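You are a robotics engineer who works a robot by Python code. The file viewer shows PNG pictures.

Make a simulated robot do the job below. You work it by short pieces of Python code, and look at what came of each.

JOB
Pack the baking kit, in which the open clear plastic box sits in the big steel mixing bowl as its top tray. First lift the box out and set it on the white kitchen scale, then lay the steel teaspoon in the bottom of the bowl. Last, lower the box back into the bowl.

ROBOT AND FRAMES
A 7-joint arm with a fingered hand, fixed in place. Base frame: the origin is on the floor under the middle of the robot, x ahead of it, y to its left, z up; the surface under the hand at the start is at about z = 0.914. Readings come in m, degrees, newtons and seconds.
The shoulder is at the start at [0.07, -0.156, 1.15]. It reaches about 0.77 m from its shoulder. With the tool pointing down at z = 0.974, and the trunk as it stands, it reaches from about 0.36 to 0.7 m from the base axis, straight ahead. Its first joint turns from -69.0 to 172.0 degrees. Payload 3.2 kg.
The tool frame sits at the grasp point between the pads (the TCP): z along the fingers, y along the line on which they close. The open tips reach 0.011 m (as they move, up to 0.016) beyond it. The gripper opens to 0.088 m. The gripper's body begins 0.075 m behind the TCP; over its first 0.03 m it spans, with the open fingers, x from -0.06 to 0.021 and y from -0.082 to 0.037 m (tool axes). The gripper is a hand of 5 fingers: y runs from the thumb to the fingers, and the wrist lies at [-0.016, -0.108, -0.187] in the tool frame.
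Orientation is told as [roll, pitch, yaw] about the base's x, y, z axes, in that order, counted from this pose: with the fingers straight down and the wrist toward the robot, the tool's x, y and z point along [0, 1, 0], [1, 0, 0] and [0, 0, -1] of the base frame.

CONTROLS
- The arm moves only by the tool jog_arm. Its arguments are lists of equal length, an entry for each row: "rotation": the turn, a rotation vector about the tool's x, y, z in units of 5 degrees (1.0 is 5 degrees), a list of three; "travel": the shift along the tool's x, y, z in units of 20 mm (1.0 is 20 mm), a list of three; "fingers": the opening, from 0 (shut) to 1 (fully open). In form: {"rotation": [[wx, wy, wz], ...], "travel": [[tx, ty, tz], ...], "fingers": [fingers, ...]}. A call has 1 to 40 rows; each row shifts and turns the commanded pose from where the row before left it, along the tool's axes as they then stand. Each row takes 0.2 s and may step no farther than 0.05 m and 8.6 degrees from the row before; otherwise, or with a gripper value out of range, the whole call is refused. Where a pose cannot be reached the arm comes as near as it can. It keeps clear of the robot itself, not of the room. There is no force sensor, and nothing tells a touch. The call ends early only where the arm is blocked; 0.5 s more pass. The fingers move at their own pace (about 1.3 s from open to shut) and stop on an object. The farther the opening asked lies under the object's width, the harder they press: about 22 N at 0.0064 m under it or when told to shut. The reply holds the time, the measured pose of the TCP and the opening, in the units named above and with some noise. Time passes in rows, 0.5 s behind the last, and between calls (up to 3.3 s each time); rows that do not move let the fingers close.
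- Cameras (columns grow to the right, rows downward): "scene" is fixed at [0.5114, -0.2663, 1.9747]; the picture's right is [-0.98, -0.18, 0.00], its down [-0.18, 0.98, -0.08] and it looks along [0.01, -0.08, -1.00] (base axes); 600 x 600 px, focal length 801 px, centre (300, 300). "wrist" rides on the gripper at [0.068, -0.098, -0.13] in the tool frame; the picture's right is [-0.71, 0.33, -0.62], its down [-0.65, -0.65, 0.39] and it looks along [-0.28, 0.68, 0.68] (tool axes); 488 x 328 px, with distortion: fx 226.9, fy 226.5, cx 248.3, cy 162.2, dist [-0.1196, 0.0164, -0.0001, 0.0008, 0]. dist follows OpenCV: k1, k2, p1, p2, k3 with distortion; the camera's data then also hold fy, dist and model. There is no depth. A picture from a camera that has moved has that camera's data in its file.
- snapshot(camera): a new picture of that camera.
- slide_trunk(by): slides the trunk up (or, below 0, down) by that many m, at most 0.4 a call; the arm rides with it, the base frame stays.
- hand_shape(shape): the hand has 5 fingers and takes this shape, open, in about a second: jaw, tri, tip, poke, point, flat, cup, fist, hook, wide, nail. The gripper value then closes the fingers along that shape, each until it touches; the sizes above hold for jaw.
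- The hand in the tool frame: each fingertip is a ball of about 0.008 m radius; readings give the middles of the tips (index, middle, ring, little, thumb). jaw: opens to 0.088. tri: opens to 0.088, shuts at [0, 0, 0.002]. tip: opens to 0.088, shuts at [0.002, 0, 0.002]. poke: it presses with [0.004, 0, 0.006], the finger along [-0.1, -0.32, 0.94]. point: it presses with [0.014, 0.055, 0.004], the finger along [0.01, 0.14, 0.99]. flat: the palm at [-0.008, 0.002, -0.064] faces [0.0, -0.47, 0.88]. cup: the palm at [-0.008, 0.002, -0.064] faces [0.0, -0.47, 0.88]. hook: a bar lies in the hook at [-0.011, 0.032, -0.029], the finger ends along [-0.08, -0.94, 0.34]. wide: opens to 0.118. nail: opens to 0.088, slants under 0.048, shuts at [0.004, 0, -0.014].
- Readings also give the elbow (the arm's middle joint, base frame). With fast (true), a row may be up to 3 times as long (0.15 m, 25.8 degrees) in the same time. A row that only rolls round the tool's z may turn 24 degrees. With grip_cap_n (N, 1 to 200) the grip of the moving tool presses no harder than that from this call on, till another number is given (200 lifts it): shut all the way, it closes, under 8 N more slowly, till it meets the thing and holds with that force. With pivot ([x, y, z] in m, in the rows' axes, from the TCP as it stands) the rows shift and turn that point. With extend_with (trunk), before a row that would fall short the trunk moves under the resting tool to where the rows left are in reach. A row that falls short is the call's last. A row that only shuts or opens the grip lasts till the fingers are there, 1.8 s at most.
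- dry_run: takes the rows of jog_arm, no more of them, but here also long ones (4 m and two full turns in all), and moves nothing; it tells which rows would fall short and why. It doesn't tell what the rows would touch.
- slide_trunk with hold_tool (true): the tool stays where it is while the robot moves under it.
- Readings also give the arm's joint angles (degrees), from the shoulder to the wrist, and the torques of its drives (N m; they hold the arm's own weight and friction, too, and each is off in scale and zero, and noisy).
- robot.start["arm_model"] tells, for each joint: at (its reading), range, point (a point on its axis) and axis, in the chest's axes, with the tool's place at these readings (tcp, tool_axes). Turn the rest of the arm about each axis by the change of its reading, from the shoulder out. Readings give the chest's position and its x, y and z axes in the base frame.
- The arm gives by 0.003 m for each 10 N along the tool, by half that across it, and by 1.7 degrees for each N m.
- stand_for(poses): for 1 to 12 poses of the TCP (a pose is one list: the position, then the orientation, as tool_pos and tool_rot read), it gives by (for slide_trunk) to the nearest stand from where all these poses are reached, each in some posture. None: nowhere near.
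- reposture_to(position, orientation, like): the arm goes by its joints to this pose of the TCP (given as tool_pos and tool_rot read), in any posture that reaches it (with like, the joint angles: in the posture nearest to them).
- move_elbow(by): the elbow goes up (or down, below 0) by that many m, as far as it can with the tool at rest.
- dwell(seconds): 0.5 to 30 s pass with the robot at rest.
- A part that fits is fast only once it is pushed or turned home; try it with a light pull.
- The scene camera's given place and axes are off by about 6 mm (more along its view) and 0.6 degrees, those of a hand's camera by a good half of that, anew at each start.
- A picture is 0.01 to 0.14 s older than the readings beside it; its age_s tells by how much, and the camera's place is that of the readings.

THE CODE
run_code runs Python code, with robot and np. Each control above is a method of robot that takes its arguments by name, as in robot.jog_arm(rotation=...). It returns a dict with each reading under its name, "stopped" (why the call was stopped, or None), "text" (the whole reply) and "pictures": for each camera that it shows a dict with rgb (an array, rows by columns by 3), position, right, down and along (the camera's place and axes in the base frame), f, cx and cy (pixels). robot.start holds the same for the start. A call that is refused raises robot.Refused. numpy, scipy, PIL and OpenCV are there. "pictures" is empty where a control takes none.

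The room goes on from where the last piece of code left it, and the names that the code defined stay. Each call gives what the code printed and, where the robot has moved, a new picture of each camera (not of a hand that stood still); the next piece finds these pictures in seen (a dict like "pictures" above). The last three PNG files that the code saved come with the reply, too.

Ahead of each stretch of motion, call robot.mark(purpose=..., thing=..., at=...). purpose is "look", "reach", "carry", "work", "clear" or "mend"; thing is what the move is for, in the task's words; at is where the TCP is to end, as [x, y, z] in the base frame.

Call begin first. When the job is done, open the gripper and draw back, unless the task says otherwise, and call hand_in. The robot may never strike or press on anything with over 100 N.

Request:
begin()

```text
The code runs in /workdir/runs/start0.
t: 0.0
tool_pos: [0.2637, -0.3698, 1.3322]
tool_rot: [0.0, 0.0, 0.1]
gripper_width: 0.0878
shape: jaw
fingertips: [[0.0093, 0.0492, -0.0011], [-0.0102, 0.0516, 0.0028], [-0.0277, 0.0509, -0.0005], [-0.046, 0.0468, -0.0197], [0.0001, -0.0519, 0.0019]]
joint angles: [153.4, -14.7, -105.8, 85.5, -115.8, 112.7, 100.3]
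joint torques: [4.96, -3.03, -2.68, -4.01, 0.75, -0.1, 0.02]
elbow: [0.1745, -0.1164, 1.3733]
trunk travel left (down, up): [-0.775, 0.065]
chest position: [-0.0008, -0.001, 1.1489]
chest axes: [[1.0, 0.0002, 0.0], [-0.0002, 1.0, 0.0013], [0.0, -0.0013, 1.0]]
at 0 s; pictures: scene, wrist
```

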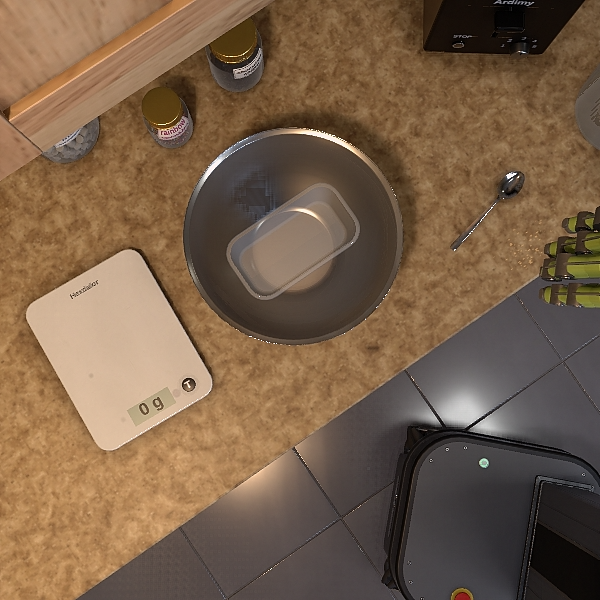

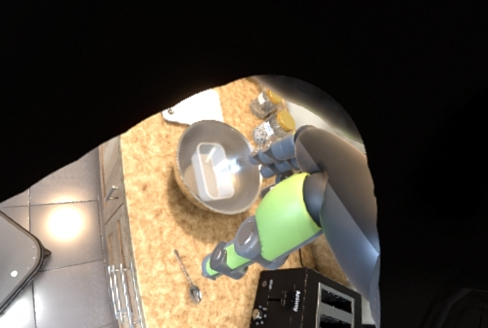

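```python
import numpy as np, cv2
from PIL import Image
st=robot.start
for k,v in st.items():
    if k!='pictures': print(k, v)
for c,p in st['pictures'].items():
    print(c,{k:v for k,v in p.items() if k!='rgb'})
def save(rgb,name,box=None,s=3):
    im=Image.fromarray(np.asarray(rgb).astype(np.uint8))
    if box: im=im.crop(box)
    im=im.resize((im.width*s,im.height*s),Image.BICUBIC); im.save(name)
save(st['pictures']['scene']['rgb'],'a.png',(170,110,420,360),4)
save(st['pictures']['wrist']['rgb'],'b.png',(130,60,330,328),5)
save(st['pictures']['scene']['rgb'],'c.png',None,2)
```

```text
stopped None
text t: 0.0
tool_pos: [0.2637, -0.3698, 1.3322]
tool_rot: [0.0, 0.0, 0.1]
gripper_width: 0.0878
shape: jaw
fingertips: [[0.0093, 0.0492, -0.0011], [-0.0102, 0.0516, 0.0028], [-0.0277, 0.0509, -0.0005], [-0.046, 0.0468, -0.0197], [0.0001, -0.0519, 0.0019]]
joint angles: [153.4, -14.7, -105.8, 85.5, -115.8, 112.7, 100.3]
joint torques: [4.96, -3.03, -2.68, -4.01, 0.75, -0.1, 0.02]
elbow: [0.1745, -0.1164, 1.3733]
trunk travel left (down, up): [-0.775, 0.065]
chest position: [-0.0008, -0.001, 1.1489]
chest axes: [[1.0, 0.0002, 0.0], [-0.0002, 1.0, 0.0013], [0.0, -0.0013, 1.0]]
t 0.0
tool_pos [0.2637, -0.3698, 1.3322]
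tool_rot [0.0, 0.0, 0.1]
gripper_width 0.0878
shape jaw
fingertips [[0.0093, 0.0492, -0.0011], [-0.0102, 0.0516, 0.0028], [-0.0277, 0.0509, -0.0005], [-0.046, 0.0468, -0.0197], [0.0001, -0.0519, 0.0019]]
joint angles [153.4, -14.7, -105.8, 85.5, -115.8, 112.7, 100.3]
joint torques [4.96, -3.03, -2.68, -4.01, 0.75, -0.1, 0.02]
elbow [0.1745, -0.1164, 1.3733]
trunk travel left (down, up) [-0.775, 0.065]
chest position [-0.0008, -0.001, 1.1489]
chest axes [[1.0, 0.0002, 0.0], [-0.0002, 1.0, 0.0013], [0.0, -0.0013, 1.0]]
arm_model {'at': [153.42, -14.71, -105.83, 85.47, -115.81, 112.7, 100.29], 'range': [[-66.0, 170.0], [-23.0, 147.0], [-147.0, 147.0], [2.0, 144.0], [-164.0, 164.0], [-115.0, 115.0], [-172.0, 172.0]], 'point': [[0.07, -0.0886, 0.0004], [0.07, -0.1542, 0.0005], [0.1022, -0.1352, 0.0649], [0.1737, -0.117, 0.2249], [0.1764, -0.1956, 0.288], [0.1559, -0.3821, 0.3722], [0.1889, -0.3822, 0.3282]], 'axis': [[0.0, -1.0, 0.0013], [0.8943, -0.0006, -0.4474], [0.4327, 0.2551, 0.8647], [0.8914, -0.2644, -0.3681], [-0.1001, -0.907, 0.409], [0.786, 0.18, 0.5914], [0.6014, -0.0011, -0.799]], 'slides': [False, False, False, False, False, False, False], 'tcp': [0.2635, -0.3662, 0.1853], 'tool_axes': [[-0.0004, 1.0, -0.0017], [1.0, 0.0004, -0.0005], [-0.0005, -0.0017, -1.0]]}
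scene {'position': array([ 0.5114, -0.2663,  1.9747]), 'right': array([-0.9843, -0.1766,  0.    ]), 'down': array([-0.176 ,  0.9809, -0.0827]), 'along': array([ 0.0146, -0.0814, -0.9966]), 'f': 801.3, 'cx': 300.0, 'cy': 300.0, 'age_s': 0.094}
wrist {'position': array([ 0.1652, -0.3029,  1.4637]), 'right': array([ 0.3321, -0.7078,  0.6235]), 'down': array([-0.6542, -0.649 , -0.3883]), 'along': array([ 0.6795, -0.279 , -0.6785]), 'f': 226.9, 'cx': 248.3, 'cy': 162.2, 'fy': 226.5, 'dist': array([-1.196e-01,  1.640e-02, -1.000e-04,  8.000e-04,  0.000e+00]), 'model': 'radial', 'age_s': 0.034}
at 0 s; pictures: a.png, b.png, c.png
```

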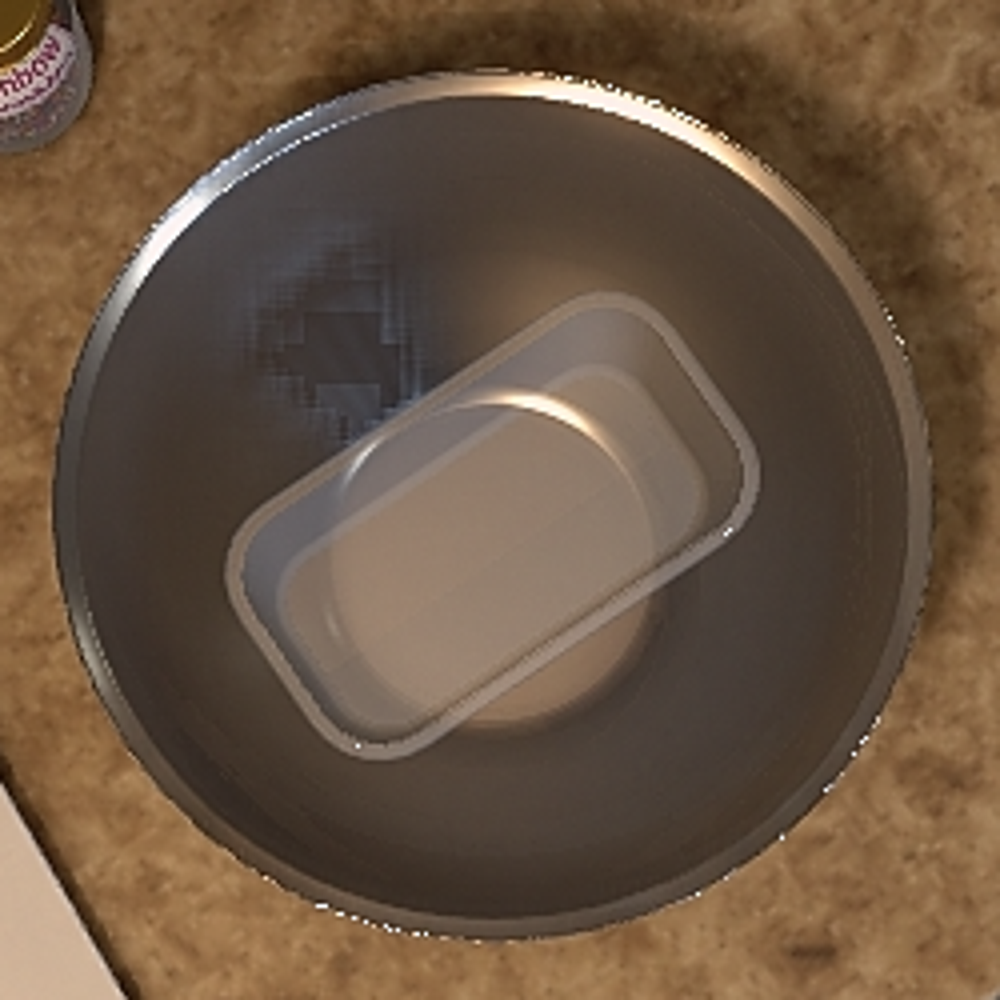

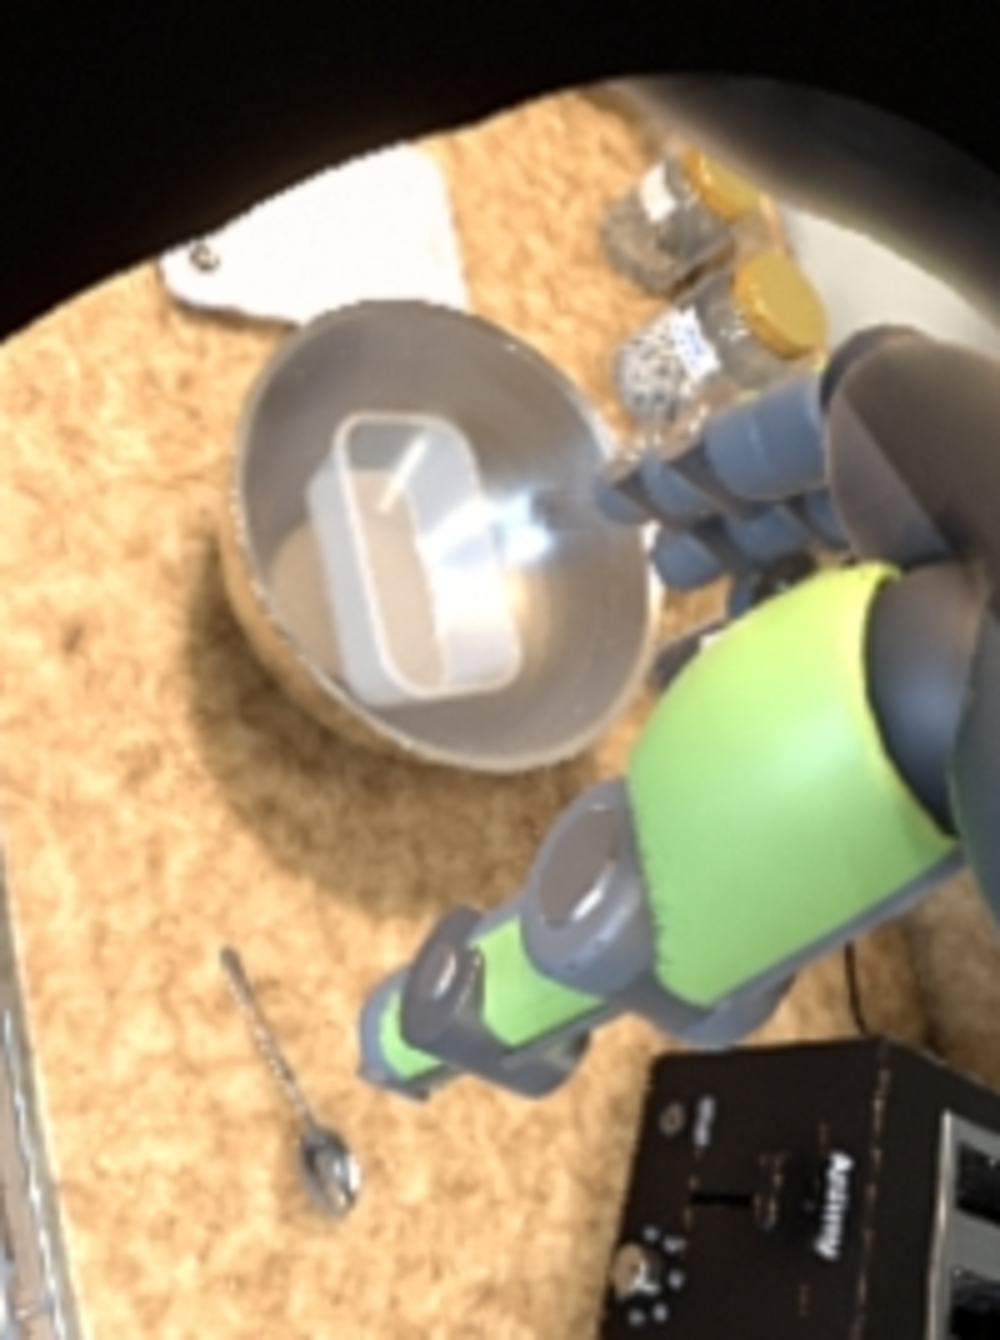

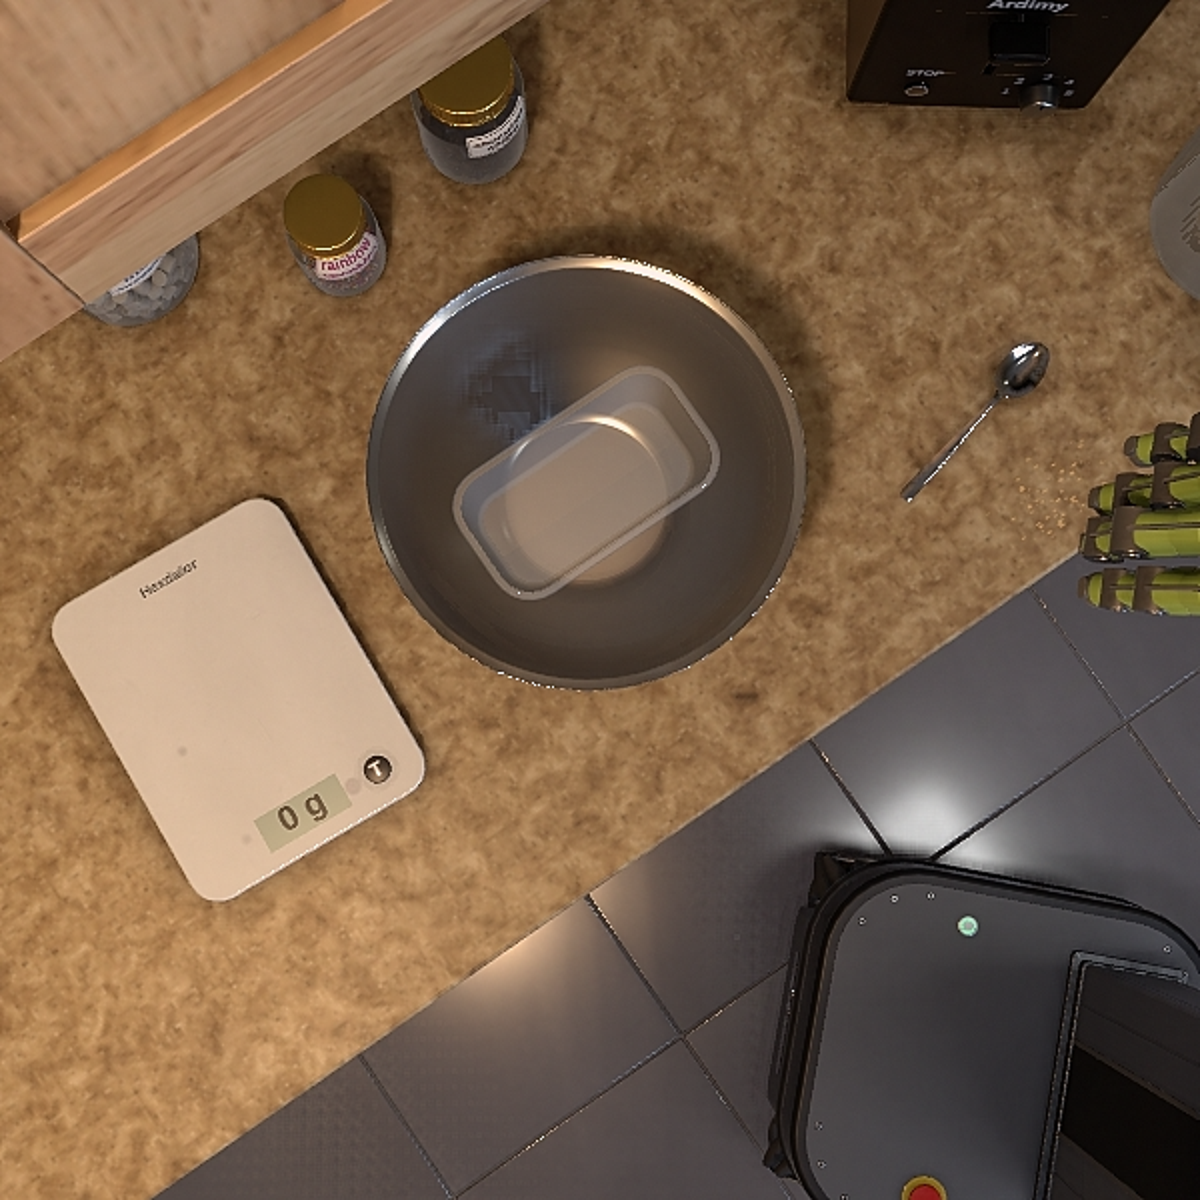

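```python
from scipy.spatial.transform import Rotation as Rot
from scipy.optimize import least_squares
np.set_printoptions(precision=4,suppress=True)
def ray(p,u,v):
    if 'dist' in p:
        K=np.array([[p['f'],0,p['cx']],[0,p['fy'],p['cy']],[0,0,1]])
        x,y=cv2.undistortPointsIter(np.array([[[u,v]]],float),K,np.array(p['dist']),None,None,(3,100,1e-9))[0,0]
    else: x,y=(u-p['cx'])/p['f'],(v-p['cy'])/p['f']
    d=np.array(p['along'])+x*np.array(p['right'])+y*np.array(p['down'])
    return np.array(p['position']),d/np.linalg.norm(d)
def onz(p,u,v,z):
    o,d=ray(p,u,v); return o+d*(z-o[2])/d[2]
def proj(p,P):
    P=np.atleast_2d(P)-np.array(p['position'])
    z=P@p['along']; x=P@p['right']/z; y=P@p['down']/z
    if 'dist' in p:
        k1,k2,p1,p2,k3=p['dist']; r2=x*x+y*y; f=1+k1*r2+k2*r2*r2+k3*r2**3
        x,y=x*f+2*p1*x*y+p2*(r2+2*x*x),y*f+p1*(r2+2*y*y)+2*p2*x*y
        return np.c_[x*p['f']+p['cx'],y*p['fy']+p['cy']]
    return np.c_[x*p['f']+p['cx'],y*p['f']+p['cy']]
def tri(*obs):
    A=np.zeros((3,3));b=np.zeros(3);L=[]
    for p,u,v in obs:
        o,d=ray(p,u,v);M=np.eye(3)-np.outer(d,d);A+=M;b+=M@o;L.append((o,M))
    X=np.linalg.solve(A,b); return X,[round(float(np.linalg.norm(M@(X-o))),4) for o,M in L]
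S0=st['pictures']['scene'];W0=st['pictures']['wrist']
wb=lambda x,y:(130+x/5-.5,60+y/5-.5)
sa=lambda x,y:(170+x/4-.5,110+y/4-.5)
sc=lambda x,y:(x/2-.5,y/2-.5)
print('spoon handle end',tri((S0,*sc(906,498)),(W0,*wb(228,950))))
print('spoon tip',tri((S0,*sc(1042,345)),(W0,*wb(342,1215))))
print('T button',tri((S0,*sc(377,769)),(W0,*wb(204,257))))
print('stop',tri((S0,*sc(917,91)),(W0,*wb(671,1117))))
print('jar lid',tri((S0,*sc(324,209)),(W0,*wb(722,180))))
print('jar lid2',tri((S0,*sc(466,75)),(W0,*wb(783,300))))
print('box corners')
for a,b in [((235,545),(450,425)),((375,752),(342,425)),((750,500),(410,690)),((612,298),(515,678))]:
    print(tri((S0,*sa(*a)),(W0,*wb(*b))))
bs=[sa(*q) for q in [(52,510),(490,68),(934,520),(500,940),(185,195),(790,180),(826,790),(200,828)]]
bw=[wb(*q) for q in [(385,299),(231,490),(500,772),(660,590),(270,620),(410,752),(540,352),(280,340),(612,720)]]
def fitc(obs,x0):
    def res(x):
        r=[]
        for p,pts in obs:
            for u,v in pts:
                P=onz(p,u,v,x[2]); r.append(np.hypot(P[0]-x[0],P[1]-x[1])-x[3])
        return r
    s=least_squares(res,x0); return s.x,np.array(s.fun)
print(fitc([(S0,bs),(W0,bw)],[.53,-.4,1.02,.13]))
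save(S0['rgb'],'a.png',(430,150,550,270),8)
save(W0['rgb'],'b.png',(165,110,275,225),9)
```

```text
spoon handle end (array([ 0.3345, -0.464 ,  0.8943]), [0.0037, 0.0037])
spoon tip (array([ 0.2581, -0.5854,  0.89  ]), [0.0031, 0.0031])
T button (array([ 0.653 , -0.2193,  0.9118]), [0.0017, 0.0017])
stop (array([ 0.3779, -0.7269,  0.9365]), [0.0024, 0.0024])
jar lid (array([ 0.6916, -0.447 ,  1.1933]), [0.0499, 0.0499])
jar lid2 (array([ 0.6361, -0.51  ,  1.2079]), [0.0592, 0.0592])
box corners
(array([ 0.6271, -0.3974,  0.9758]), [0.0019, 0.0019])
(array([ 0.5718, -0.3444,  0.976 ]), [0.0016, 0.0016])
(array([ 0.4685, -0.4491,  0.9766]), [0.0072, 0.0072])
(array([ 0.523 , -0.5045,  0.9677]), [0.0047, 0.0047])
(array([ 0.5474, -0.4231,  1.0179,  0.1332]), array([ 0.0009, -0.0021, -0.0011,  0.0013, -0.0014, -0.002 ,  0.0001,
        0.0012, -0.0021, -0.0019,  0.0027,  0.0009,  0.0001,  0.0025,
        0.0027, -0.0016, -0.0002]))
at 0 s; pictures: a.png, b.png
```

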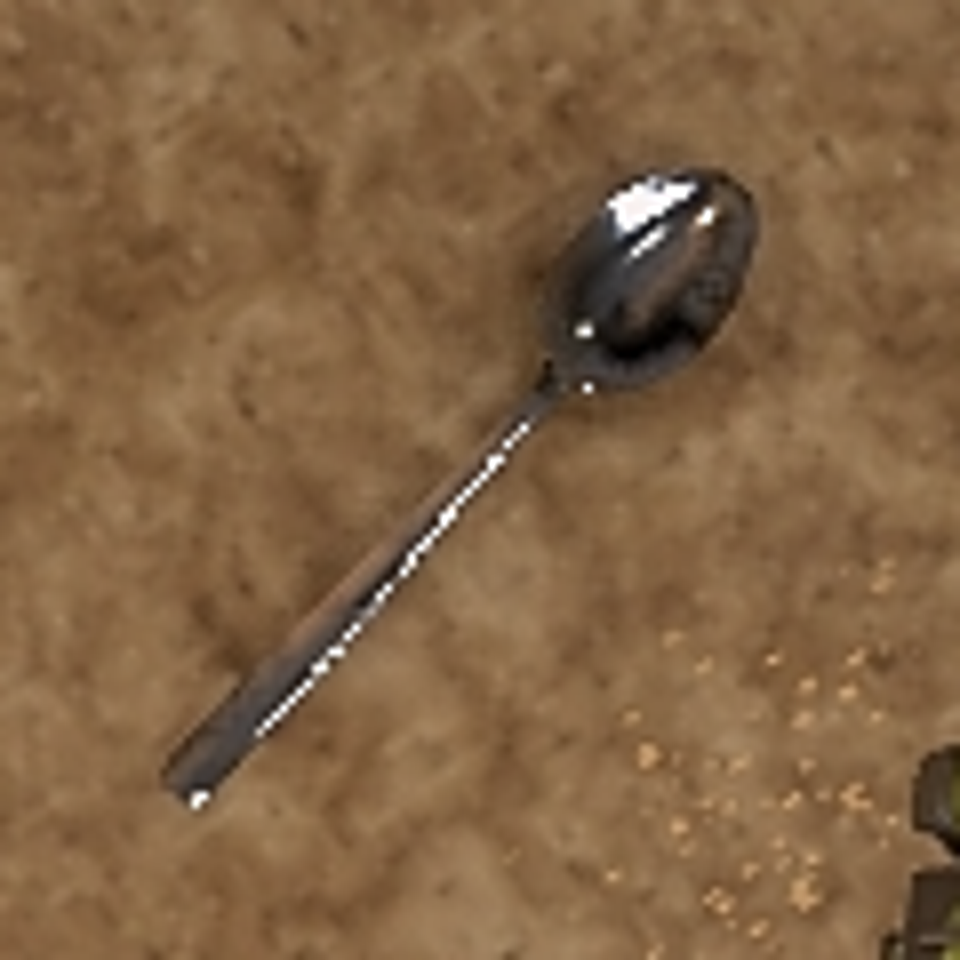

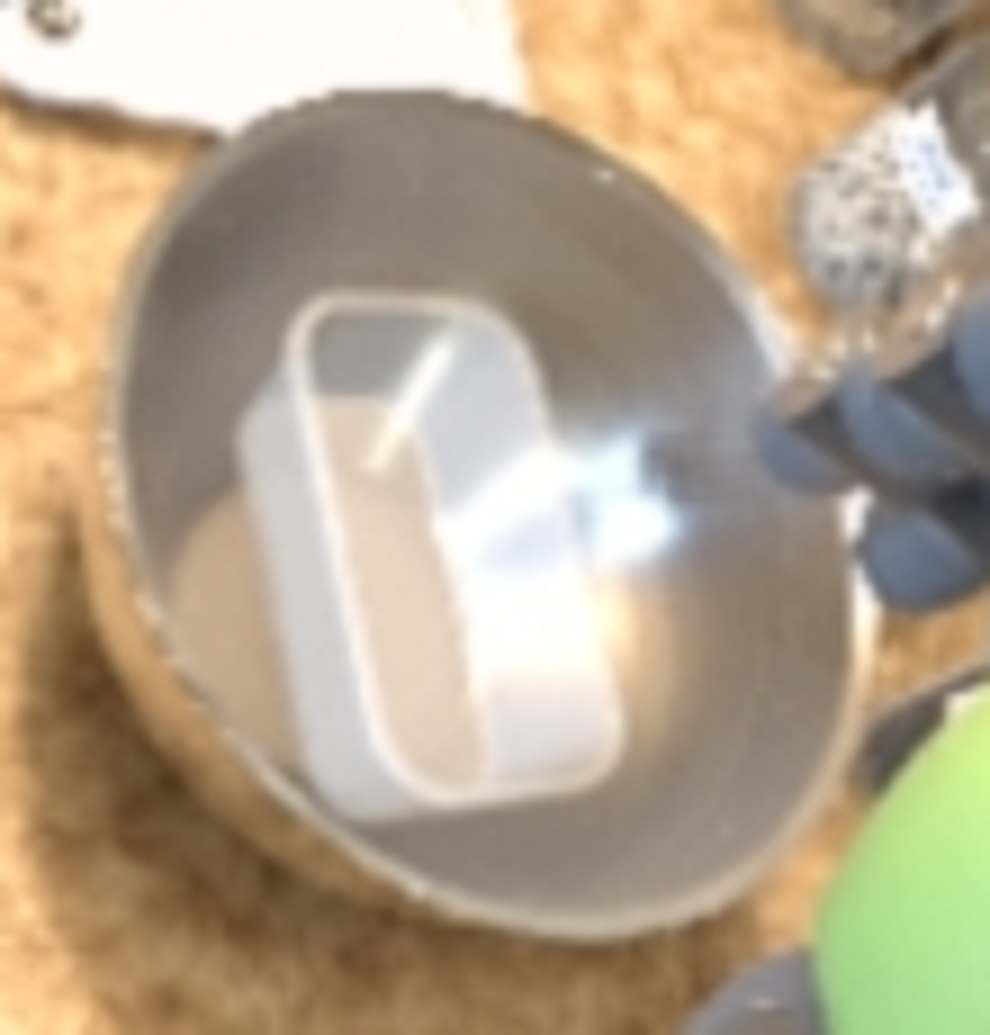

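```python
for n,q in dict(a=(265,495),b=(48,620),c=(210,905),d=(430,778),T=(377,769),disp=(304,812),mid=(238,700)).items():
    print(n,onz(S0,*sc(*q),0.935))
# top views of the counter from both cameras
def topview(p,z,x0=0.15,x1=0.9,y0=-0.75,y1=-0.05,res=0.001):
    xs=np.arange(x0,x1,res);ys=np.arange(y1,y0,-res)
    X,Y=np.meshgrid(xs,ys);P=np.c_[X.ravel(),Y.ravel(),np.full(X.size,z)]
    uv=proj(p,P).astype(np.float32)
    zz=(P-p['position'])@p['along']; rr=np.hypot((P-p['position'])@p['right'],(P-p['position'])@p['down'])/np.maximum(zz,1e-6)
    uv[(zz<=0)|(rr>2)]=-10
    return cv2.remap(np.asarray(p['rgb']).astype(np.uint8),uv[:,0].reshape(X.shape),uv[:,1].reshape(X.shape),cv2.INTER_CUBIC)
A=topview(S0,.914);B=topview(W0,.914)
Image.fromarray(np.hstack([A,B])).save('a.png')
for pos in [(0.746,-0.246),(0.73,-0.25),(0.71,-0.25),(0.69,-0.25)]:
  for yaw in (-45,-25,-10,10):
    r=robot.stand_for(poses=[[pos[0],pos[1],0.98,0,0,yaw]])
    print(pos,yaw,r['text'])
```

```text
a [ 0.7554 -0.3809  0.935 ]
b [ 0.8784 -0.2755  0.935 ]
c [ 0.7388 -0.1145  0.935 ]
d [ 0.615 -0.219  0.935]
T [ 0.6497 -0.2186  0.935 ]
disp [ 0.6908 -0.1833  0.935 ]
mid [ 0.7467 -0.2464  0.935 ]
(0.746, -0.246) -45 by: None
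(0.746, -0.246) -25 by: None
(0.746, -0.246) -10 by: None
(0.746, -0.246) 10 by: None
(0.73, -0.25) -45 by: None
(0.73, -0.25) -25 by: None
(0.73, -0.25) -10 by: None
(0.73, -0.25) 10 by: None
(0.71, -0.25) -45 by: None
(0.71, -0.25) -25 by: None
(0.71, -0.25) -10 by: None
(0.71, -0.25) 10 by: None
(0.69, -0.25) -45 by: None
(0.69, -0.25) -25 by: 0.0
(0.69, -0.25) -10 by: 0.0
(0.69, -0.25) 10 by: None
at 0 s; pictures: scene, wrist, a.png
```

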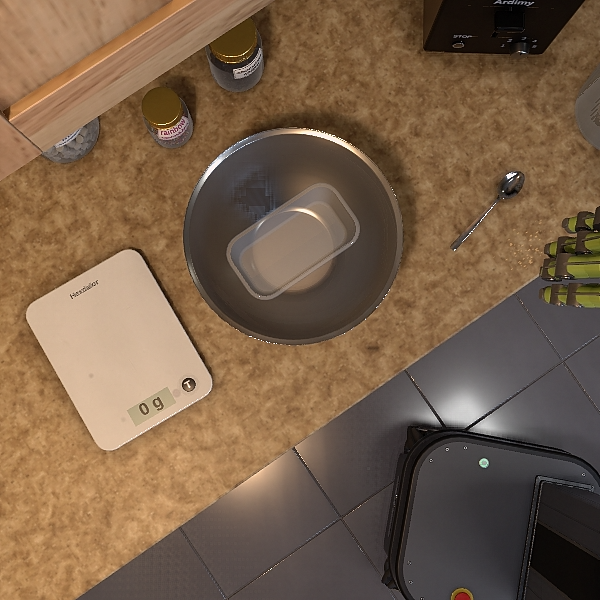

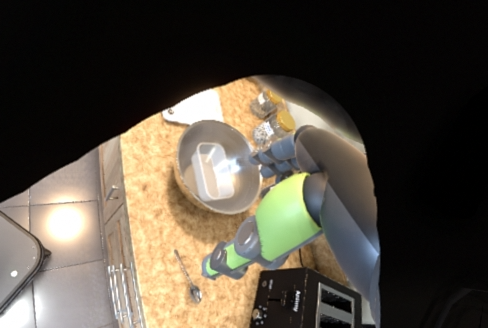

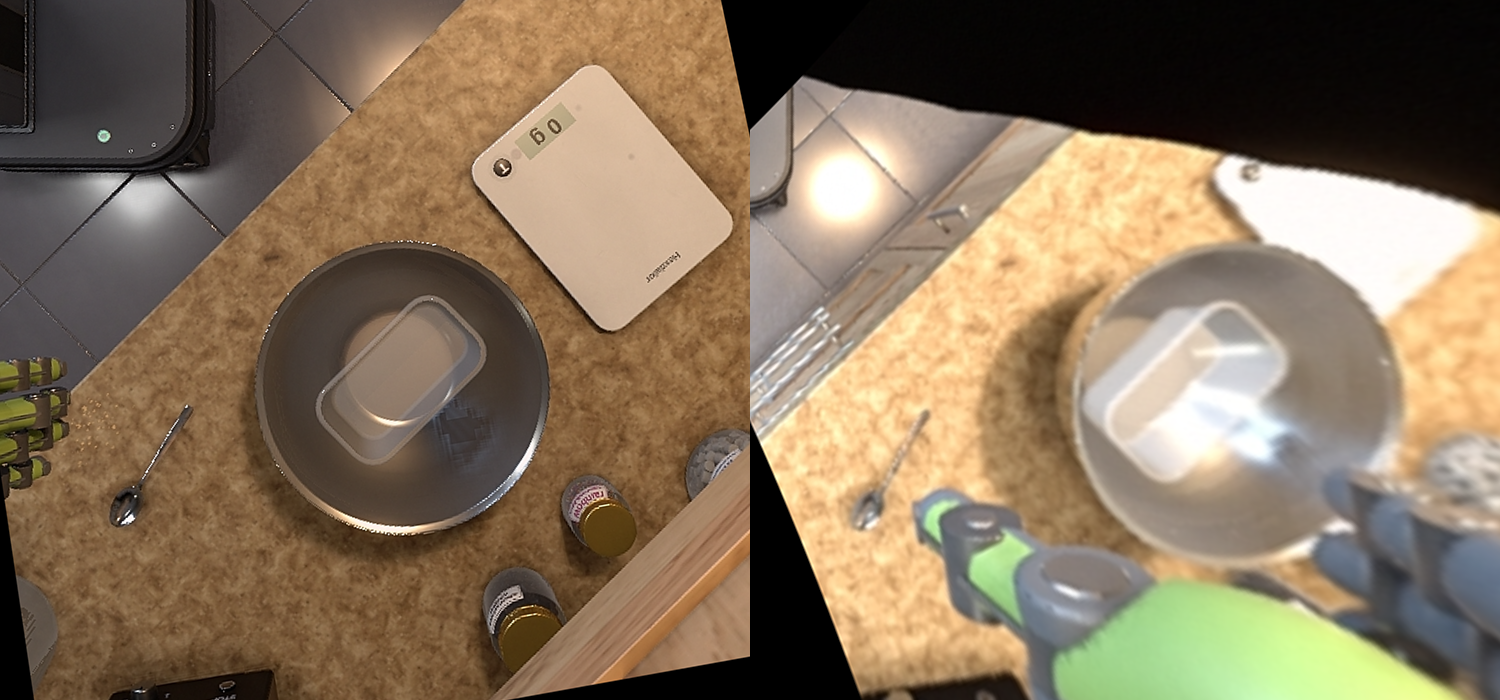

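```python
R0=np.array([[0,1,0],[1,0,0],[0,0,-1.]]).T
def Rm(rpy): return Rot.from_euler('xyz',rpy,degrees=True).as_matrix()@R0
def rpy(R): return Rot.from_matrix(R@R0.T).as_euler('xyz',degrees=True)
for pos in [(0.76,-0.26),(0.746,-0.246),(0.73,-0.245)]:
  for pitch in (-6,-10,-15,-20,-25):
    print(pos,pitch,[ (yaw,robot.stand_for(poses=[[pos[0],pos[1],0.98,0,pitch,yaw]])['by']) for yaw in (-45,-35,-25,-15,-5)])
for pitch in (0,-6,-15,-20):
    print('bowl',pitch,robot.stand_for(poses=[[0.546,-0.42,0.97,0,pitch,-45],[0.546,-0.42,1.11,0,pitch,-45]])['text'])
for yaw in (-32,148,-122):
    print('spoon',yaw,robot.stand_for(poses=[[0.30,-0.52,0.92,0,0,yaw]])['text'])
r=robot.dry_run(rotation=[[0,0,9]],travel=[[0,10,5]],fingers=[1]); print(r)
```

```text
(0.76, -0.26) -6 [(-45, None), (-35, None), (-25, None), (-15, None), (-5, None)]
(0.76, -0.26) -10 [(-45, None), (-35, None), (-25, None), (-15, None), (-5, None)]
(0.76, -0.26) -15 [(-45, None), (-35, None), (-25, None), (-15, None), (-5, None)]
(0.76, -0.26) -20 [(-45, None), (-35, None), (-25, None), (-15, None), (-5, None)]
(0.76, -0.26) -25 [(-45, None), (-35, None), (-25, None), (-15, 0.0), (-5, 0.0)]
(0.746, -0.246) -6 [(-45, None), (-35, None), (-25, None), (-15, None), (-5, None)]
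(0.746, -0.246) -10 [(-45, None), (-35, None), (-25, None), (-15, None), (-5, None)]
(0.746, -0.246) -15 [(-45, None), (-35, None), (-25, None), (-15, None), (-5, None)]
(0.746, -0.246) -20 [(-45, None), (-35, None), (-25, 0.0), (-15, 0.0), (-5, 0.0)]
(0.746, -0.246) -25 [(-45, None), (-35, 0.0), (-25, 0.0), (-15, 0.0), (-5, 0.0)]
(0.73, -0.245) -6 [(-45, None), (-35, None), (-25, None), (-15, None), (-5, None)]
(0.73, -0.245) -10 [(-45, None), (-35, None), (-25, None), (-15, None), (-5, None)]
(0.73, -0.245) -15 [(-45, None), (-35, None), (-25, 0.0), (-15, 0.0), (-5, 0.0)]
(0.73, -0.245) -20 [(-45, None), (-35, 0.0), (-25, 0.0), (-15, 0.0), (-5, 0.0)]
(0.73, -0.245) -25 [(-45, None), (-35, 0.0), (-25, 0.0), (-15, 0.0), (-5, 0.0)]
bowl 0 by: 0.0
bowl -6 by: 0.0
bowl -15 by: 0.0
bowl -20 by: 0.0
spoon -32 by: 0.0
spoon 148 by: None
spoon -122 by: 0.0
{'stopped': None, 'text': "would fall short: row 1 (row 1: the arm would meet the robot's body; short by 0.174 m and 35.0 degrees; another posture of the arm reaches the last pose; with extend_with the robot looks for a place from which the rows are in reach)\nfingertips at the last pose, as now bent (base frame): [[0.505, -0.397, 1.235], [0.493, -0.412, 1.231], [0.48, -0.424, 1.235], [0.464, -0.434, 1.254], [0.427, -0.332, 1.232]]", 'would fall short': "row 1 (row 1: the arm would meet the robot's body; short by 0.174 m and 35.0 degrees; another posture of the arm reaches the last pose; with extend_with the robot looks for a place from which the rows are in reach)", 'fingertips at the last pose, as now bent (base frame)': [[0.505, -0.397, 1.235], [0.493, -0.412, 1.231], [0.48, -0.424, 1.235], [0.464, -0.434, 1.254], [0.427, -0.332, 1.232]], 'pictures': {}}
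at 0 s; pictures: scene, wrist
```

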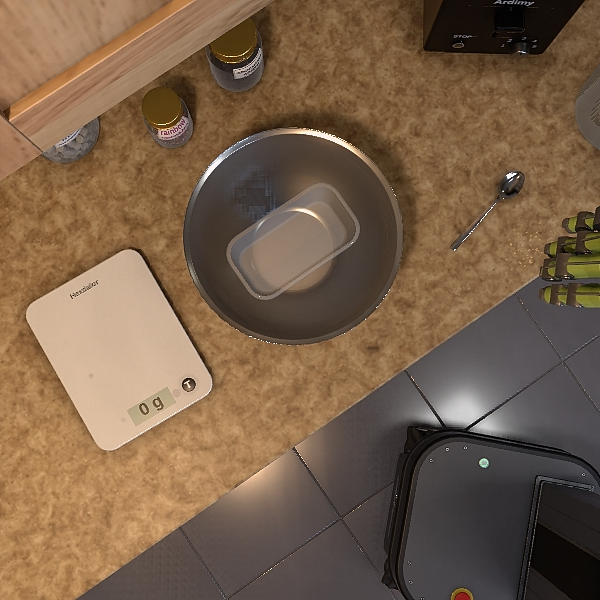

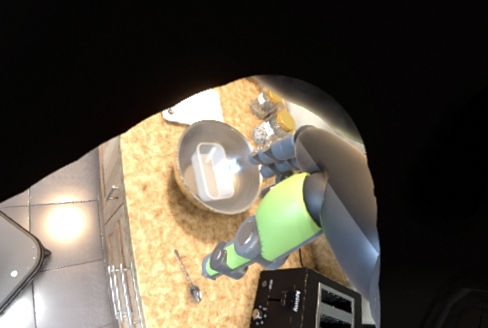

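```python
am=st['arm_model'];Q0=np.array(am['at']);PT=np.array(am['point']);AX=np.array(am['axis']);AX/=np.linalg.norm(AX,axis=1)[:,None]
RG=np.array(am['range']);TC=np.array(am['tcp']);TA=np.array(am['tool_axes']).T
CH=np.array(st['chest position']);CA=np.array(st['chest axes']).T
def fk(q,ch=None):
    ch=CH if ch is None else ch
    R=np.eye(3);t=np.zeros(3);pts=[]
    for i in range(7):
        pts.append(R@PT[i]+t)
        Ri=Rot.from_rotvec(AX[i]*np.radians(q[i]-Q0[i])).as_matrix()
        t=t+R@(PT[i]-Ri@PT[i]);R=R@Ri
    return CA@(R@TC+t)+ch,CA@R@TA,np.array(pts)@CA.T+ch
def ik(p,R,q0,ch=None,w=1e-4):
    def res(q):
        a,b,_=fk(q,ch);return np.r_[(a-p)*10,Rot.from_matrix(b@R.T).as_rotvec(),w*(q-q0)/10]
    s=least_squares(res,np.clip(q0,RG[:,0]+1e-3,RG[:,1]-1e-3),bounds=(RG[:,0],RG[:,1]));a,b,pts=fk(s.x,ch)
    return s.x,np.linalg.norm(a-p),np.degrees(Rot.from_matrix(b@R.T).magnitude()),pts
print(fk(Q0))
def Rg(yaw,pitch,roll): # lean: pitch about tool x first, then roll about the horizontal closing axis
    return Rot.from_euler('z',yaw,degrees=True).as_matrix()@Rot.from_euler('x',roll,degrees=True).as_matrix()@Rot.from_euler('y',-pitch,degrees=True).as_matrix()@R0
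for pitch,roll in [(0,25),(0,30),(5,20),(5,25),(8,15),(8,20),(8,25),(10,15),(10,20),(12,15),(15,0),(8,-20)]:
    out=[]
    for yaw in (-45,-38,-30,-20,10):
        best=None
        for x in (0.70,0.71,0.72,0.73,0.74,0.75,0.76):
            if robot.stand_for(poses=[[x,-0.245,0.98,*rpy(Rg(yaw,pitch,roll))]])['by'] is None: break
            best=x
        out.append((yaw,best))
    print(pitch,roll,out)
```

```text
(array([ 0.2628, -0.3674,  1.3337]), array([[-0.0006,  1.    , -0.0005],
       [ 1.    ,  0.0006, -0.0004],
       [-0.0004, -0.0005, -1.    ]]), array([[ 0.0692, -0.0896,  1.1492],
       [ 0.0692, -0.1552,  1.1492],
       [ 0.1014, -0.1363,  1.2136],
       [ 0.1729, -0.1183,  1.3736],
       [ 0.1756, -0.1969,  1.4366],
       [ 0.1552, -0.3836,  1.5206],
       [ 0.1882, -0.3836,  1.4766]]))
0 25 [(-45, 0.73), (-38, 0.72), (-30, 0.72), (-20, 0.71), (10, None)]
0 30 [(-45, 0.74), (-38, 0.73), (-30, 0.72), (-20, 0.71), (10, None)]
5 20 [(-45, 0.73), (-38, 0.73), (-30, 0.73), (-20, 0.72), (10, None)]
5 25 [(-45, 0.74), (-38, 0.74), (-30, 0.73), (-20, 0.72), (10, None)]
8 15 [(-45, 0.73), (-38, 0.73), (-30, 0.73), (-20, 0.73), (10, None)]
8 20 [(-45, 0.73), (-38, 0.74), (-30, 0.74), (-20, 0.73), (10, None)]
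8 25 [(-45, 0.74), (-38, 0.74), (-30, 0.74), (-20, 0.73), (10, None)]
10 15 [(-45, 0.73), (-38, 0.73), (-30, 0.74), (-20, 0.73), (10, None)]
10 20 [(-45, 0.74), (-38, 0.74), (-30, 0.74), (-20, 0.73), (10, None)]
12 15 [(-45, 0.73), (-38, 0.74), (-30, 0.74), (-20, 0.74), (10, None)]
15 0 [(-45, 0.71), (-38, 0.72), (-30, 0.73), (-20, 0.74), (10, 0.72)]
8 -20 [(-45, None), (-38, None), (-30, None), (-20, 0.7), (10, 0.72)]
at 0 s; pictures: scene, wrist
```

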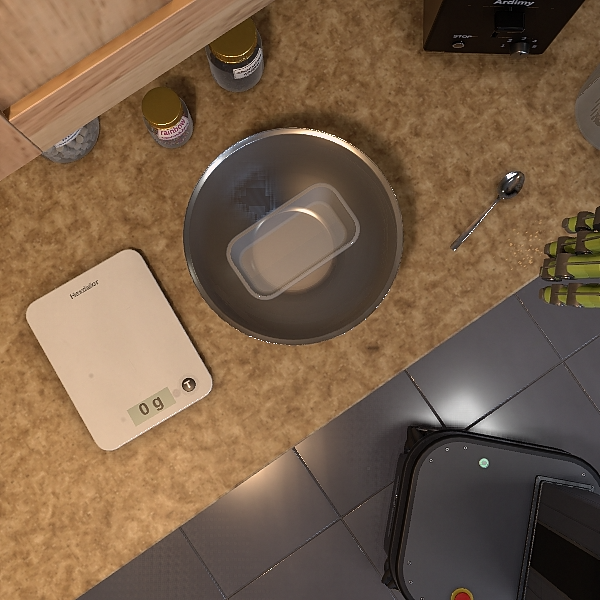

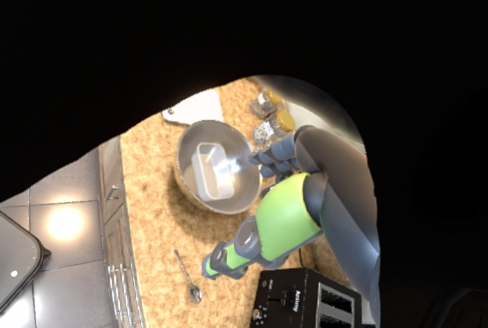

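```python
rng=np.random.default_rng(0)
def sols(p,R,n=60,ch=None):
    out=[]
    for i in range(n):
        q,e,er,pts=ik(np.array(p),R,rng.uniform(RG[:,0],RG[:,1]),ch)
        if e<1e-3 and er<.3 and all(np.abs(q-o[0]).max()>15 for o in out): out.append((q,pts[3],pts[5]))
    return sorted(out,key=lambda o:o[0][2])
RB=Rg(-45,6,20)
for name,p,R in [('above',[.538,-.42,1.11],RB),('box',[.538,-.42,.97],RB),('scale',[.725,-.25,.98],Rg(-40,6,20)),('spoon',[.29,-.52,.92],Rg(-32,0,0))]:
    print(name)
    for q,e,w in sols(p,R): print('  ',q.round(0),e.round(2),w.round(2),'margin',np.minimum(q-RG[:,0],RG[:,1]-q).min().round())
def mkrows(poses,p0,Rs):
    rot=[];tr=[];p,R=np.array(p0,float),Rs
    for pn,Rn in poses:
        tr.append((R.T@(pn-p)/0.02).tolist());rot.append((np.degrees(Rot.from_matrix(R.T@Rn).as_rotvec())/5).tolist());p,R=np.array(pn,float),Rn
    return rot,tr
from scipy.spatial.transform import Slerp
def line(p0,Ra,p1,Rb,n):
    s=Slerp([0,1],Rot.from_matrix([Ra,Rb]));return [(np.array(p0)+(np.array(p1)-np.array(p0))*t,s(t).as_matrix()) for t in np.arange(1,n+1)/n]
Pc=np.array(st['tool_pos']);Rc=Rm(st['tool_rot'])
for tgt in ([.538,-.42,1.11],[.50,-.42,1.15]):
    rot,tr=mkrows(line(Pc,Rc,tgt,RB,12),Pc,Rc)
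    print(robot.dry_run(rotation=rot,travel=tr,fingers=[1]*len(rot))['text'])
```

```text
38  1.27] margin 9.0
   [138. -12. -61.  95.  84. -44. -33.] [ 0.25 -0.13  1.32] [ 0.4  -0.38  1.27] margin 11.0
   [ 151.   -3.  -47.   95. -116.   31.  153.] [ 0.21 -0.16  1.36] [ 0.4  -0.38  1.27] margin 19.0
   [158.   5. -39.  95.  43. -23. -15.] [ 0.18 -0.19  1.37] [ 0.4  -0.38  1.27] margin 12.0
   [167.  17. -29.  95.  -0. -19.  17.] [ 0.15 -0.24  1.37] [ 0.4  -0.38  1.27] margin 3.0
   [170.  23. -25.  95. -22. -20.  34.] [ 0.13 -0.26  1.36] [ 0.4  -0.38  1.27] margin 0.0
   [ 170.   82.   25.   95. -107.  -65.   64.] [ 0.1  -0.4   1.19] [ 0.4  -0.38  1.27] margin 0.0
   [ 170.   82.   25.   95.   73.   65. -116.] [ 0.1  -0.4   1.19] [ 0.4  -0.38  1.27] margin 0.0
   [ 153.   85.   45.   95.   70.   68. -117.] [ 0.11 -0.4   1.18] [ 0.4  -0.38  1.27] margin 17.0
   [ 123.   86.   77.   95. -112.  -70.   62.] [ 0.11 -0.4   1.17] [ 0.4  -0.38  1.27] margin 45.0
   [  96.   86.  105.   95.   67.   71. -118.] [ 0.11 -0.4   1.16] [ 0.4  -0.38  1.27] margin 42.0
   [  91.   86.  110.   95. -113.  -72.   62.] [ 0.11 -0.4   1.16] [ 0.4  -0.38  1.27] margin 37.0
   [  76.   86.  126.   95. -114.  -73.   61.] [ 0.11 -0.4   1.16] [ 0.4  -0.38  1.27] margin 21.0
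   [  69.   85.  133.   95.   65.   73. -119.] [ 0.12 -0.4   1.15] [ 0.4  -0.38  1.27] margin 14.0
   [  58.   84.  146.   95. -116.  -74.   60.] [ 0.12 -0.4   1.15] [ 0.4  -0.38  1.27] margin 1.0
box
   [ -36.   88. -147.  100. -123.  -51.   74.] [ 0.09 -0.4   1.14] [ 0.4  -0.38  1.13] margin 0.0
   [  28.   14. -147.  100.    4.   85. -163.] [ 0.2  -0.23  0.95] [ 0.4  -0.38  1.13] margin 0.0
   [ -63.   89. -120.  100. -123.  -50.   75.] [ 0.09 -0.4   1.15] [ 0.4  -0.38  1.13] margin 3.0
   [ -66.   89. -117.  100.   57.   50. -105.] [ 0.09 -0.4   1.15] [ 0.4  -0.38  1.13] margin 0.0
   [ 99. -20. -77. 100. -52.  57. 136.] [ 0.31 -0.1   1.18] [ 0.4  -0.38  1.13] margin 3.0
   [100. -20. -76. 100. 127. -56. -44.] [ 0.31 -0.1   1.19] [ 0.4  -0.38  1.13] margin 3.0
   [138.   5. -40. 100. 109. -23. -71.] [ 0.25 -0.19  1.32] [ 0.4  -0.38  1.13] margin 28.0
   [149.  21. -29. 100. -65.   7.  85.] [ 0.21 -0.26  1.33] [ 0.4  -0.38  1.13] margin 21.0
   [151.  25. -27. 100. -47.   4.  64.] [ 0.2  -0.27  1.33] [ 0.4  -0.38  1.13] margin 19.0
   [152.  27. -25. 100. -20.   3.  34.] [ 0.19 -0.28  1.33] [ 0.4  -0.38  1.13] margin 18.0
   [153.  29. -25. 100.   9.   3.   3.] [ 0.19 -0.29  1.33] [ 0.4  -0.38  1.13] margin 17.0
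   [157.  35. -22. 100.  63.   7. -57.] [ 0.17 -0.31  1.32] [ 0.4  -0.38  1.13] margin 13.0
   [ 160.   42.  -19.  100. -109.  -12.  109.] [ 0.16 -0.33  1.31] [ 0.4  -0.38  1.13] margin 10.0
   [168.  61. -12. 100.  69.  28. -87.] [ 0.12 -0.38  1.26] [ 0.4  -0.38  1.13] margin 2.0
   [ 170.   97.   11.  100.   54.   55. -109.] [ 0.09 -0.4   1.12] [ 0.4  -0.38  1.13] margin 0.0
   [ 143.   92.   34.  100.   57.   51. -106.] [ 0.09 -0.4   1.14] [ 0.4  -0.38  1.13] margin 27.0
   [ 121.   91.   56.  100.   57.   50. -105.] [ 0.09 -0.4   1.14] [ 0.4  -0.38  1.13] margin 44.0
   [ 116.   91.   60.  100. -123.  -50.   75.] [ 0.09 -0.4   1.15] [ 0.4  -0.38  1.13] margin 41.0
   [  76.   91.  100.  100. -123.  -50.   75.] [ 0.09 -0.4   1.15] [ 0.4  -0.38  1.13] margin 41.0
   [  70.   91.  106.  100.   57.   50. -105.] [ 0.09 -0.4   1.15] [ 0.4  -0.38  1.13] margin 41.0
   [  52.   91.  123.  100. -122.  -49.   75.] [ 0.09 -0.4   1.15] [ 0.4  -0.38  1.13] margin 24.0
   [  50.   91.  126.  100.   58.   49. -105.] [ 0.09 -0.4   1.15] [ 0.4  -0.38  1.13] margin 21.0
   [  36.   92.  139.  100. -122.  -49.   76.] [ 0.09 -0.4   1.15] [ 0.4  -0.38  1.13] margin 8.0
   [  28.   92.  147.  100.   58.   49. -104.] [ 0.09 -0.4   1.15] [ 0.4  -0.38  1.13] margin 0.0
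scale
   [  64.   -9. -147.   55.  -34.   63. -154.] [ 0.3  -0.13  1.06] [ 0.58 -0.23  1.14] margin 0.0
   [ 89. -22. -89.  55. 103. -44.  10.] [ 0.31 -0.09  1.15] [ 0.58 -0.23  1.14] margin 1.0
   [ 99. -20. -69.  55.  87. -36.   8.] [ 0.31 -0.09  1.18] [ 0.58 -0.23  1.14] margin 3.0
   [ 111.  -12.  -40.   55. -126.   24. -164.] [ 0.31 -0.12  1.22] [ 0.58 -0.23  1.14] margin 8.0
   [112. -11. -39.  55.  51. -24.  18.] [ 0.31 -0.12  1.22] [ 0.58 -0.23  1.14] margin 12.0
   [117.  -3. -22.  55.  18. -19.  35.] [ 0.3  -0.15  1.24] [ 0.58 -0.23  1.14] margin 20.0
   [ 117.   -3.  -21.   55. -164.   19. -144.] [ 0.3  -0.15  1.24] [ 0.58 -0.23  1.14] margin 0.0
   [118.   1. -14.  55.  -1. -19.  46.] [ 0.3  -0.17  1.24] [ 0.58 -0.23  1.14] margin 24.0
   [ 119.   16.   12.   55.  124.   25. -104.] [ 0.29 -0.22  1.24] [ 0.58 -0.23  1.14] margin 39.0
   [116.  23.  26.  55. -74. -31.  81.] [ 0.29 -0.24  1.23] [ 0.58 -0.23  1.14] margin 46.0
   [107.  33.  53.  55.  81.  41. -98.] [ 0.29 -0.27  1.2 ] [ 0.58 -0.23  1.14] margin 53.0
   [  99.   37.   69.   55.   70.   47. -100.] [ 0.28 -0.28  1.17] [ 0.58 -0.23  1.14] margin 53.0
   [  97.   37.   74.   55. -113.  -49.   79.] [ 0.28 -0.28  1.17] [ 0.58 -0.23  1.14] margin 51.0
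   [  90.   38.   87.   55.   59.   52. -103.] [ 0.28 -0.29  1.15] [ 0.58 -0.23  1.14] margin 53.0
   [  82.   37.  103.   55. -131.  -57.   73.] [ 0.28 -0.28  1.13] [ 0.58 -0.23  1.14] margin 33.0
   [  76.   36.  115.   55.   42.   60. -110.] [ 0.28 -0.28  1.11] [ 0.58 -0.23  1.14] margin 32.0
   [  68.   31.  134.   55.   30.   64. -117.] [ 0.28 -0.27  1.08] [ 0.58 -0.23  1.14] margin 13.0
spoon
   [ -20.   27. -114.  115.   43.   89.  172.] [ 0.01 -0.29  0.95] [ 0.19 -0.48  1.11] margin 0.0
   [  13.   14. -110.  115. -164. -103.  -32.] [ 0.13 -0.24  0.92] [ 0.19 -0.48  1.11] margin 0.0
   [ -66.   42. -106.  115. -113.  -61.   12.] [-0.08 -0.34  1.07] [ 0.19 -0.48  1.11] margin 0.0
   [  41.    6. -102.  115.  -11.  104.  123.] [ 0.23 -0.21  0.97] [ 0.19 -0.48  1.11] margin 11.0
   [  47.    5.  -99.  115.  164. -103.  -62.] [ 0.25 -0.21  0.98] [ 0.19 -0.48  1.11] margin 0.0
   [ 82.   4. -85. 115. -44.  88.  92.] [ 0.31 -0.2   1.11] [ 0.19 -0.48  1.11] margin 27.0
   [ 99.   6. -79. 115. -55.  77.  83.] [ 0.31 -0.21  1.18] [ 0.19 -0.48  1.11] margin 29.0
   [123.  12. -71. 115. -69.  59.  72.] [ 0.27 -0.23  1.27] [ 0.19 -0.48  1.11] margin 29.0
   [ 145.   21.  -67.  115.  100.  -40. -114.] [ 0.21 -0.27  1.33] [ 0.19 -0.48  1.11] margin 25.0
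   [146.  21. -67. 115. -81.  39.  65.] [ 0.2  -0.27  1.33] [ 0.19 -0.48  1.11] margin 24.0
   [170.  31. -66. 115. -97.  20.  65.] [ 0.12 -0.3   1.35] [ 0.19 -0.48  1.11] margin 0.0
   [ 163.   28.  -66.  115.   88.  -25. -116.] [ 0.14 -0.29  1.34] [ 0.19 -0.48  1.11] margin 7.0
   [  97.  135.   79.  115.   73.   51. -164.] [-0.09 -0.35  1.12] [ 0.19 -0.48  1.11] margin 8.0
   [ 64. 134.  93. 115. -94. -32.  21.] [-0.07 -0.35  1.22] [ 0.19 -0.48  1.11] margin 13.0
   [  59.  134.   95.  115.   88.   29. -158.] [-0.06 -0.35  1.23] [ 0.19 -0.48  1.11] margin 13.0
   [  39.  136.  102.  115.  101.   17. -161.] [-0.03 -0.35  1.28] [ 0.19 -0.48  1.11] margin 11.0
   [ 21. 140. 108. 115. 137.   7. 172.] [ 0.02 -0.34  1.31] [ 0.19 -0.48  1.11] margin 0.0
   [ 18. 140. 109. 115. 156.   6. 155.] [ 0.03 -0.33  1.32] [ 0.19 -0.48  1.11] margin 7.0
   [ 16. 141. 109. 115. -10.  -5. -38.] [ 0.03 -0.33  1.32] [ 0.19 -0.48  1.11] margin 6.0
   [  13.  142.  110.  115. -164.    5.  118.] [ 0.04 -0.33  1.33] [ 0.19 -0.48  1.11] margin 0.0
   [ 13. 142. 110. 115.  17.  -5. -63.] [ 0.04 -0.33  1.33] [ 0.19 -0.48  1.11] margin 5.0
   [  9. 143. 111. 115.  41.  -7. -85.] [ 0.05 -0.33  1.33] [ 0.19 -0.48  1.11] margin 4.0
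   [   1.  146.  112.  115.   68.  -12. -107.] [ 0.08 -0.32  1.34] [ 0.19 -0.48  1.11] margin 1.0
   [  -3.  147.  113.  115. -105.   15.   68.] [ 0.09 -0.31  1.34] [ 0.19 -0.48  1.11] margin 0.0
every row is in reach
fingertips at the last pose, as now bent (base frame): [[0.577, -0.45, 1.121], [0.567, -0.463, 1.111], [0.553, -0.475, 1.108], [0.533, -0.487, 1.119], [0.503, -0.381, 1.105]]
every row is in reach
fingertips at the last pose, as now bent (base frame): [[0.539, -0.45, 1.161], [0.529, -0.463, 1.151], [0.515, -0.475, 1.148], [0.495, -0.487, 1.159], [0.465, -0.381, 1.145]]
at 0 s; pictures: scene, wrist
```

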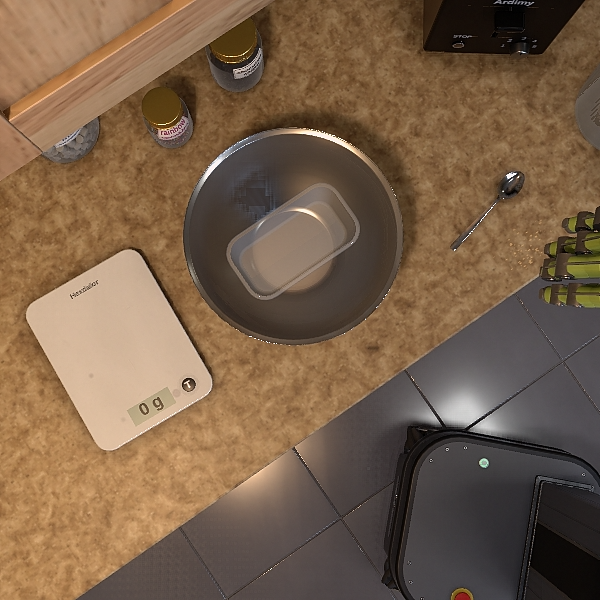

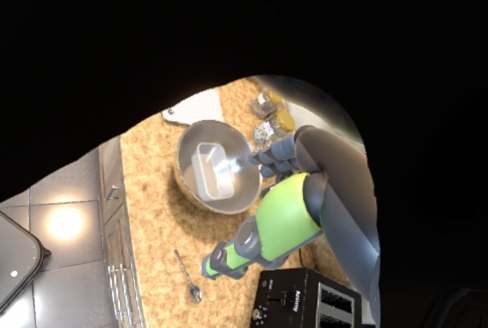

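```python
def dry(poses,p0=None,Rs=None,f=1):
    rot,tr=mkrows([(np.array(p,float),R) for p,R in poses],Pc if p0 is None else p0,Rc if Rs is None else Rs)
    return robot.dry_run(rotation=rot,travel=tr,fingers=[f]*len(rot))['text']
RS=Rg(-40,6,20);RP=Rg(-32,0,0)
seq=[([.45,-.41,1.17],RB),([.538,-.42,1.08],RB),([.538,-.42,.965],RB),([.538,-.42,1.10],RB),([.62,-.34,1.105],RB),([.70,-.26,1.09],RS),([.725,-.25,1.03],RS),([.725,-.25,.975],RS),([.715,-.25,1.03],RS),([.62,-.30,1.1],RS),([.4,-.42,1.1],RP),([.29,-.52,1.0],RP),([.29,-.52,.925],RP),([.29,-.52,1.08],RP),([.53,-.42,1.08],RP),([.53,-.42,.935],RP),([.53,-.42,1.08],RP),([.70,-.26,1.09],RS),([.725,-.25,1.03],RS),([.725,-.25,.975],RS)]
print(dry(seq))
```

```text
would fall short: row 5, 6, 7, 8, 9, 10, 18, 19, 20 (row 5: joint 2, 7 at its end (1 is at the shoulder); short by 0.016 m and 0.0 degrees; another posture of the arm reaches the last pose; with extend_with the robot looks for a place from which the rows are in reach)
fingertips at the last pose, as now bent (base frame): [[0.767, -0.276, 0.986], [0.758, -0.29, 0.976], [0.745, -0.303, 0.973], [0.726, -0.317, 0.984], [0.687, -0.214, 0.97]]
at 0 s; pictures: scene, wrist
```

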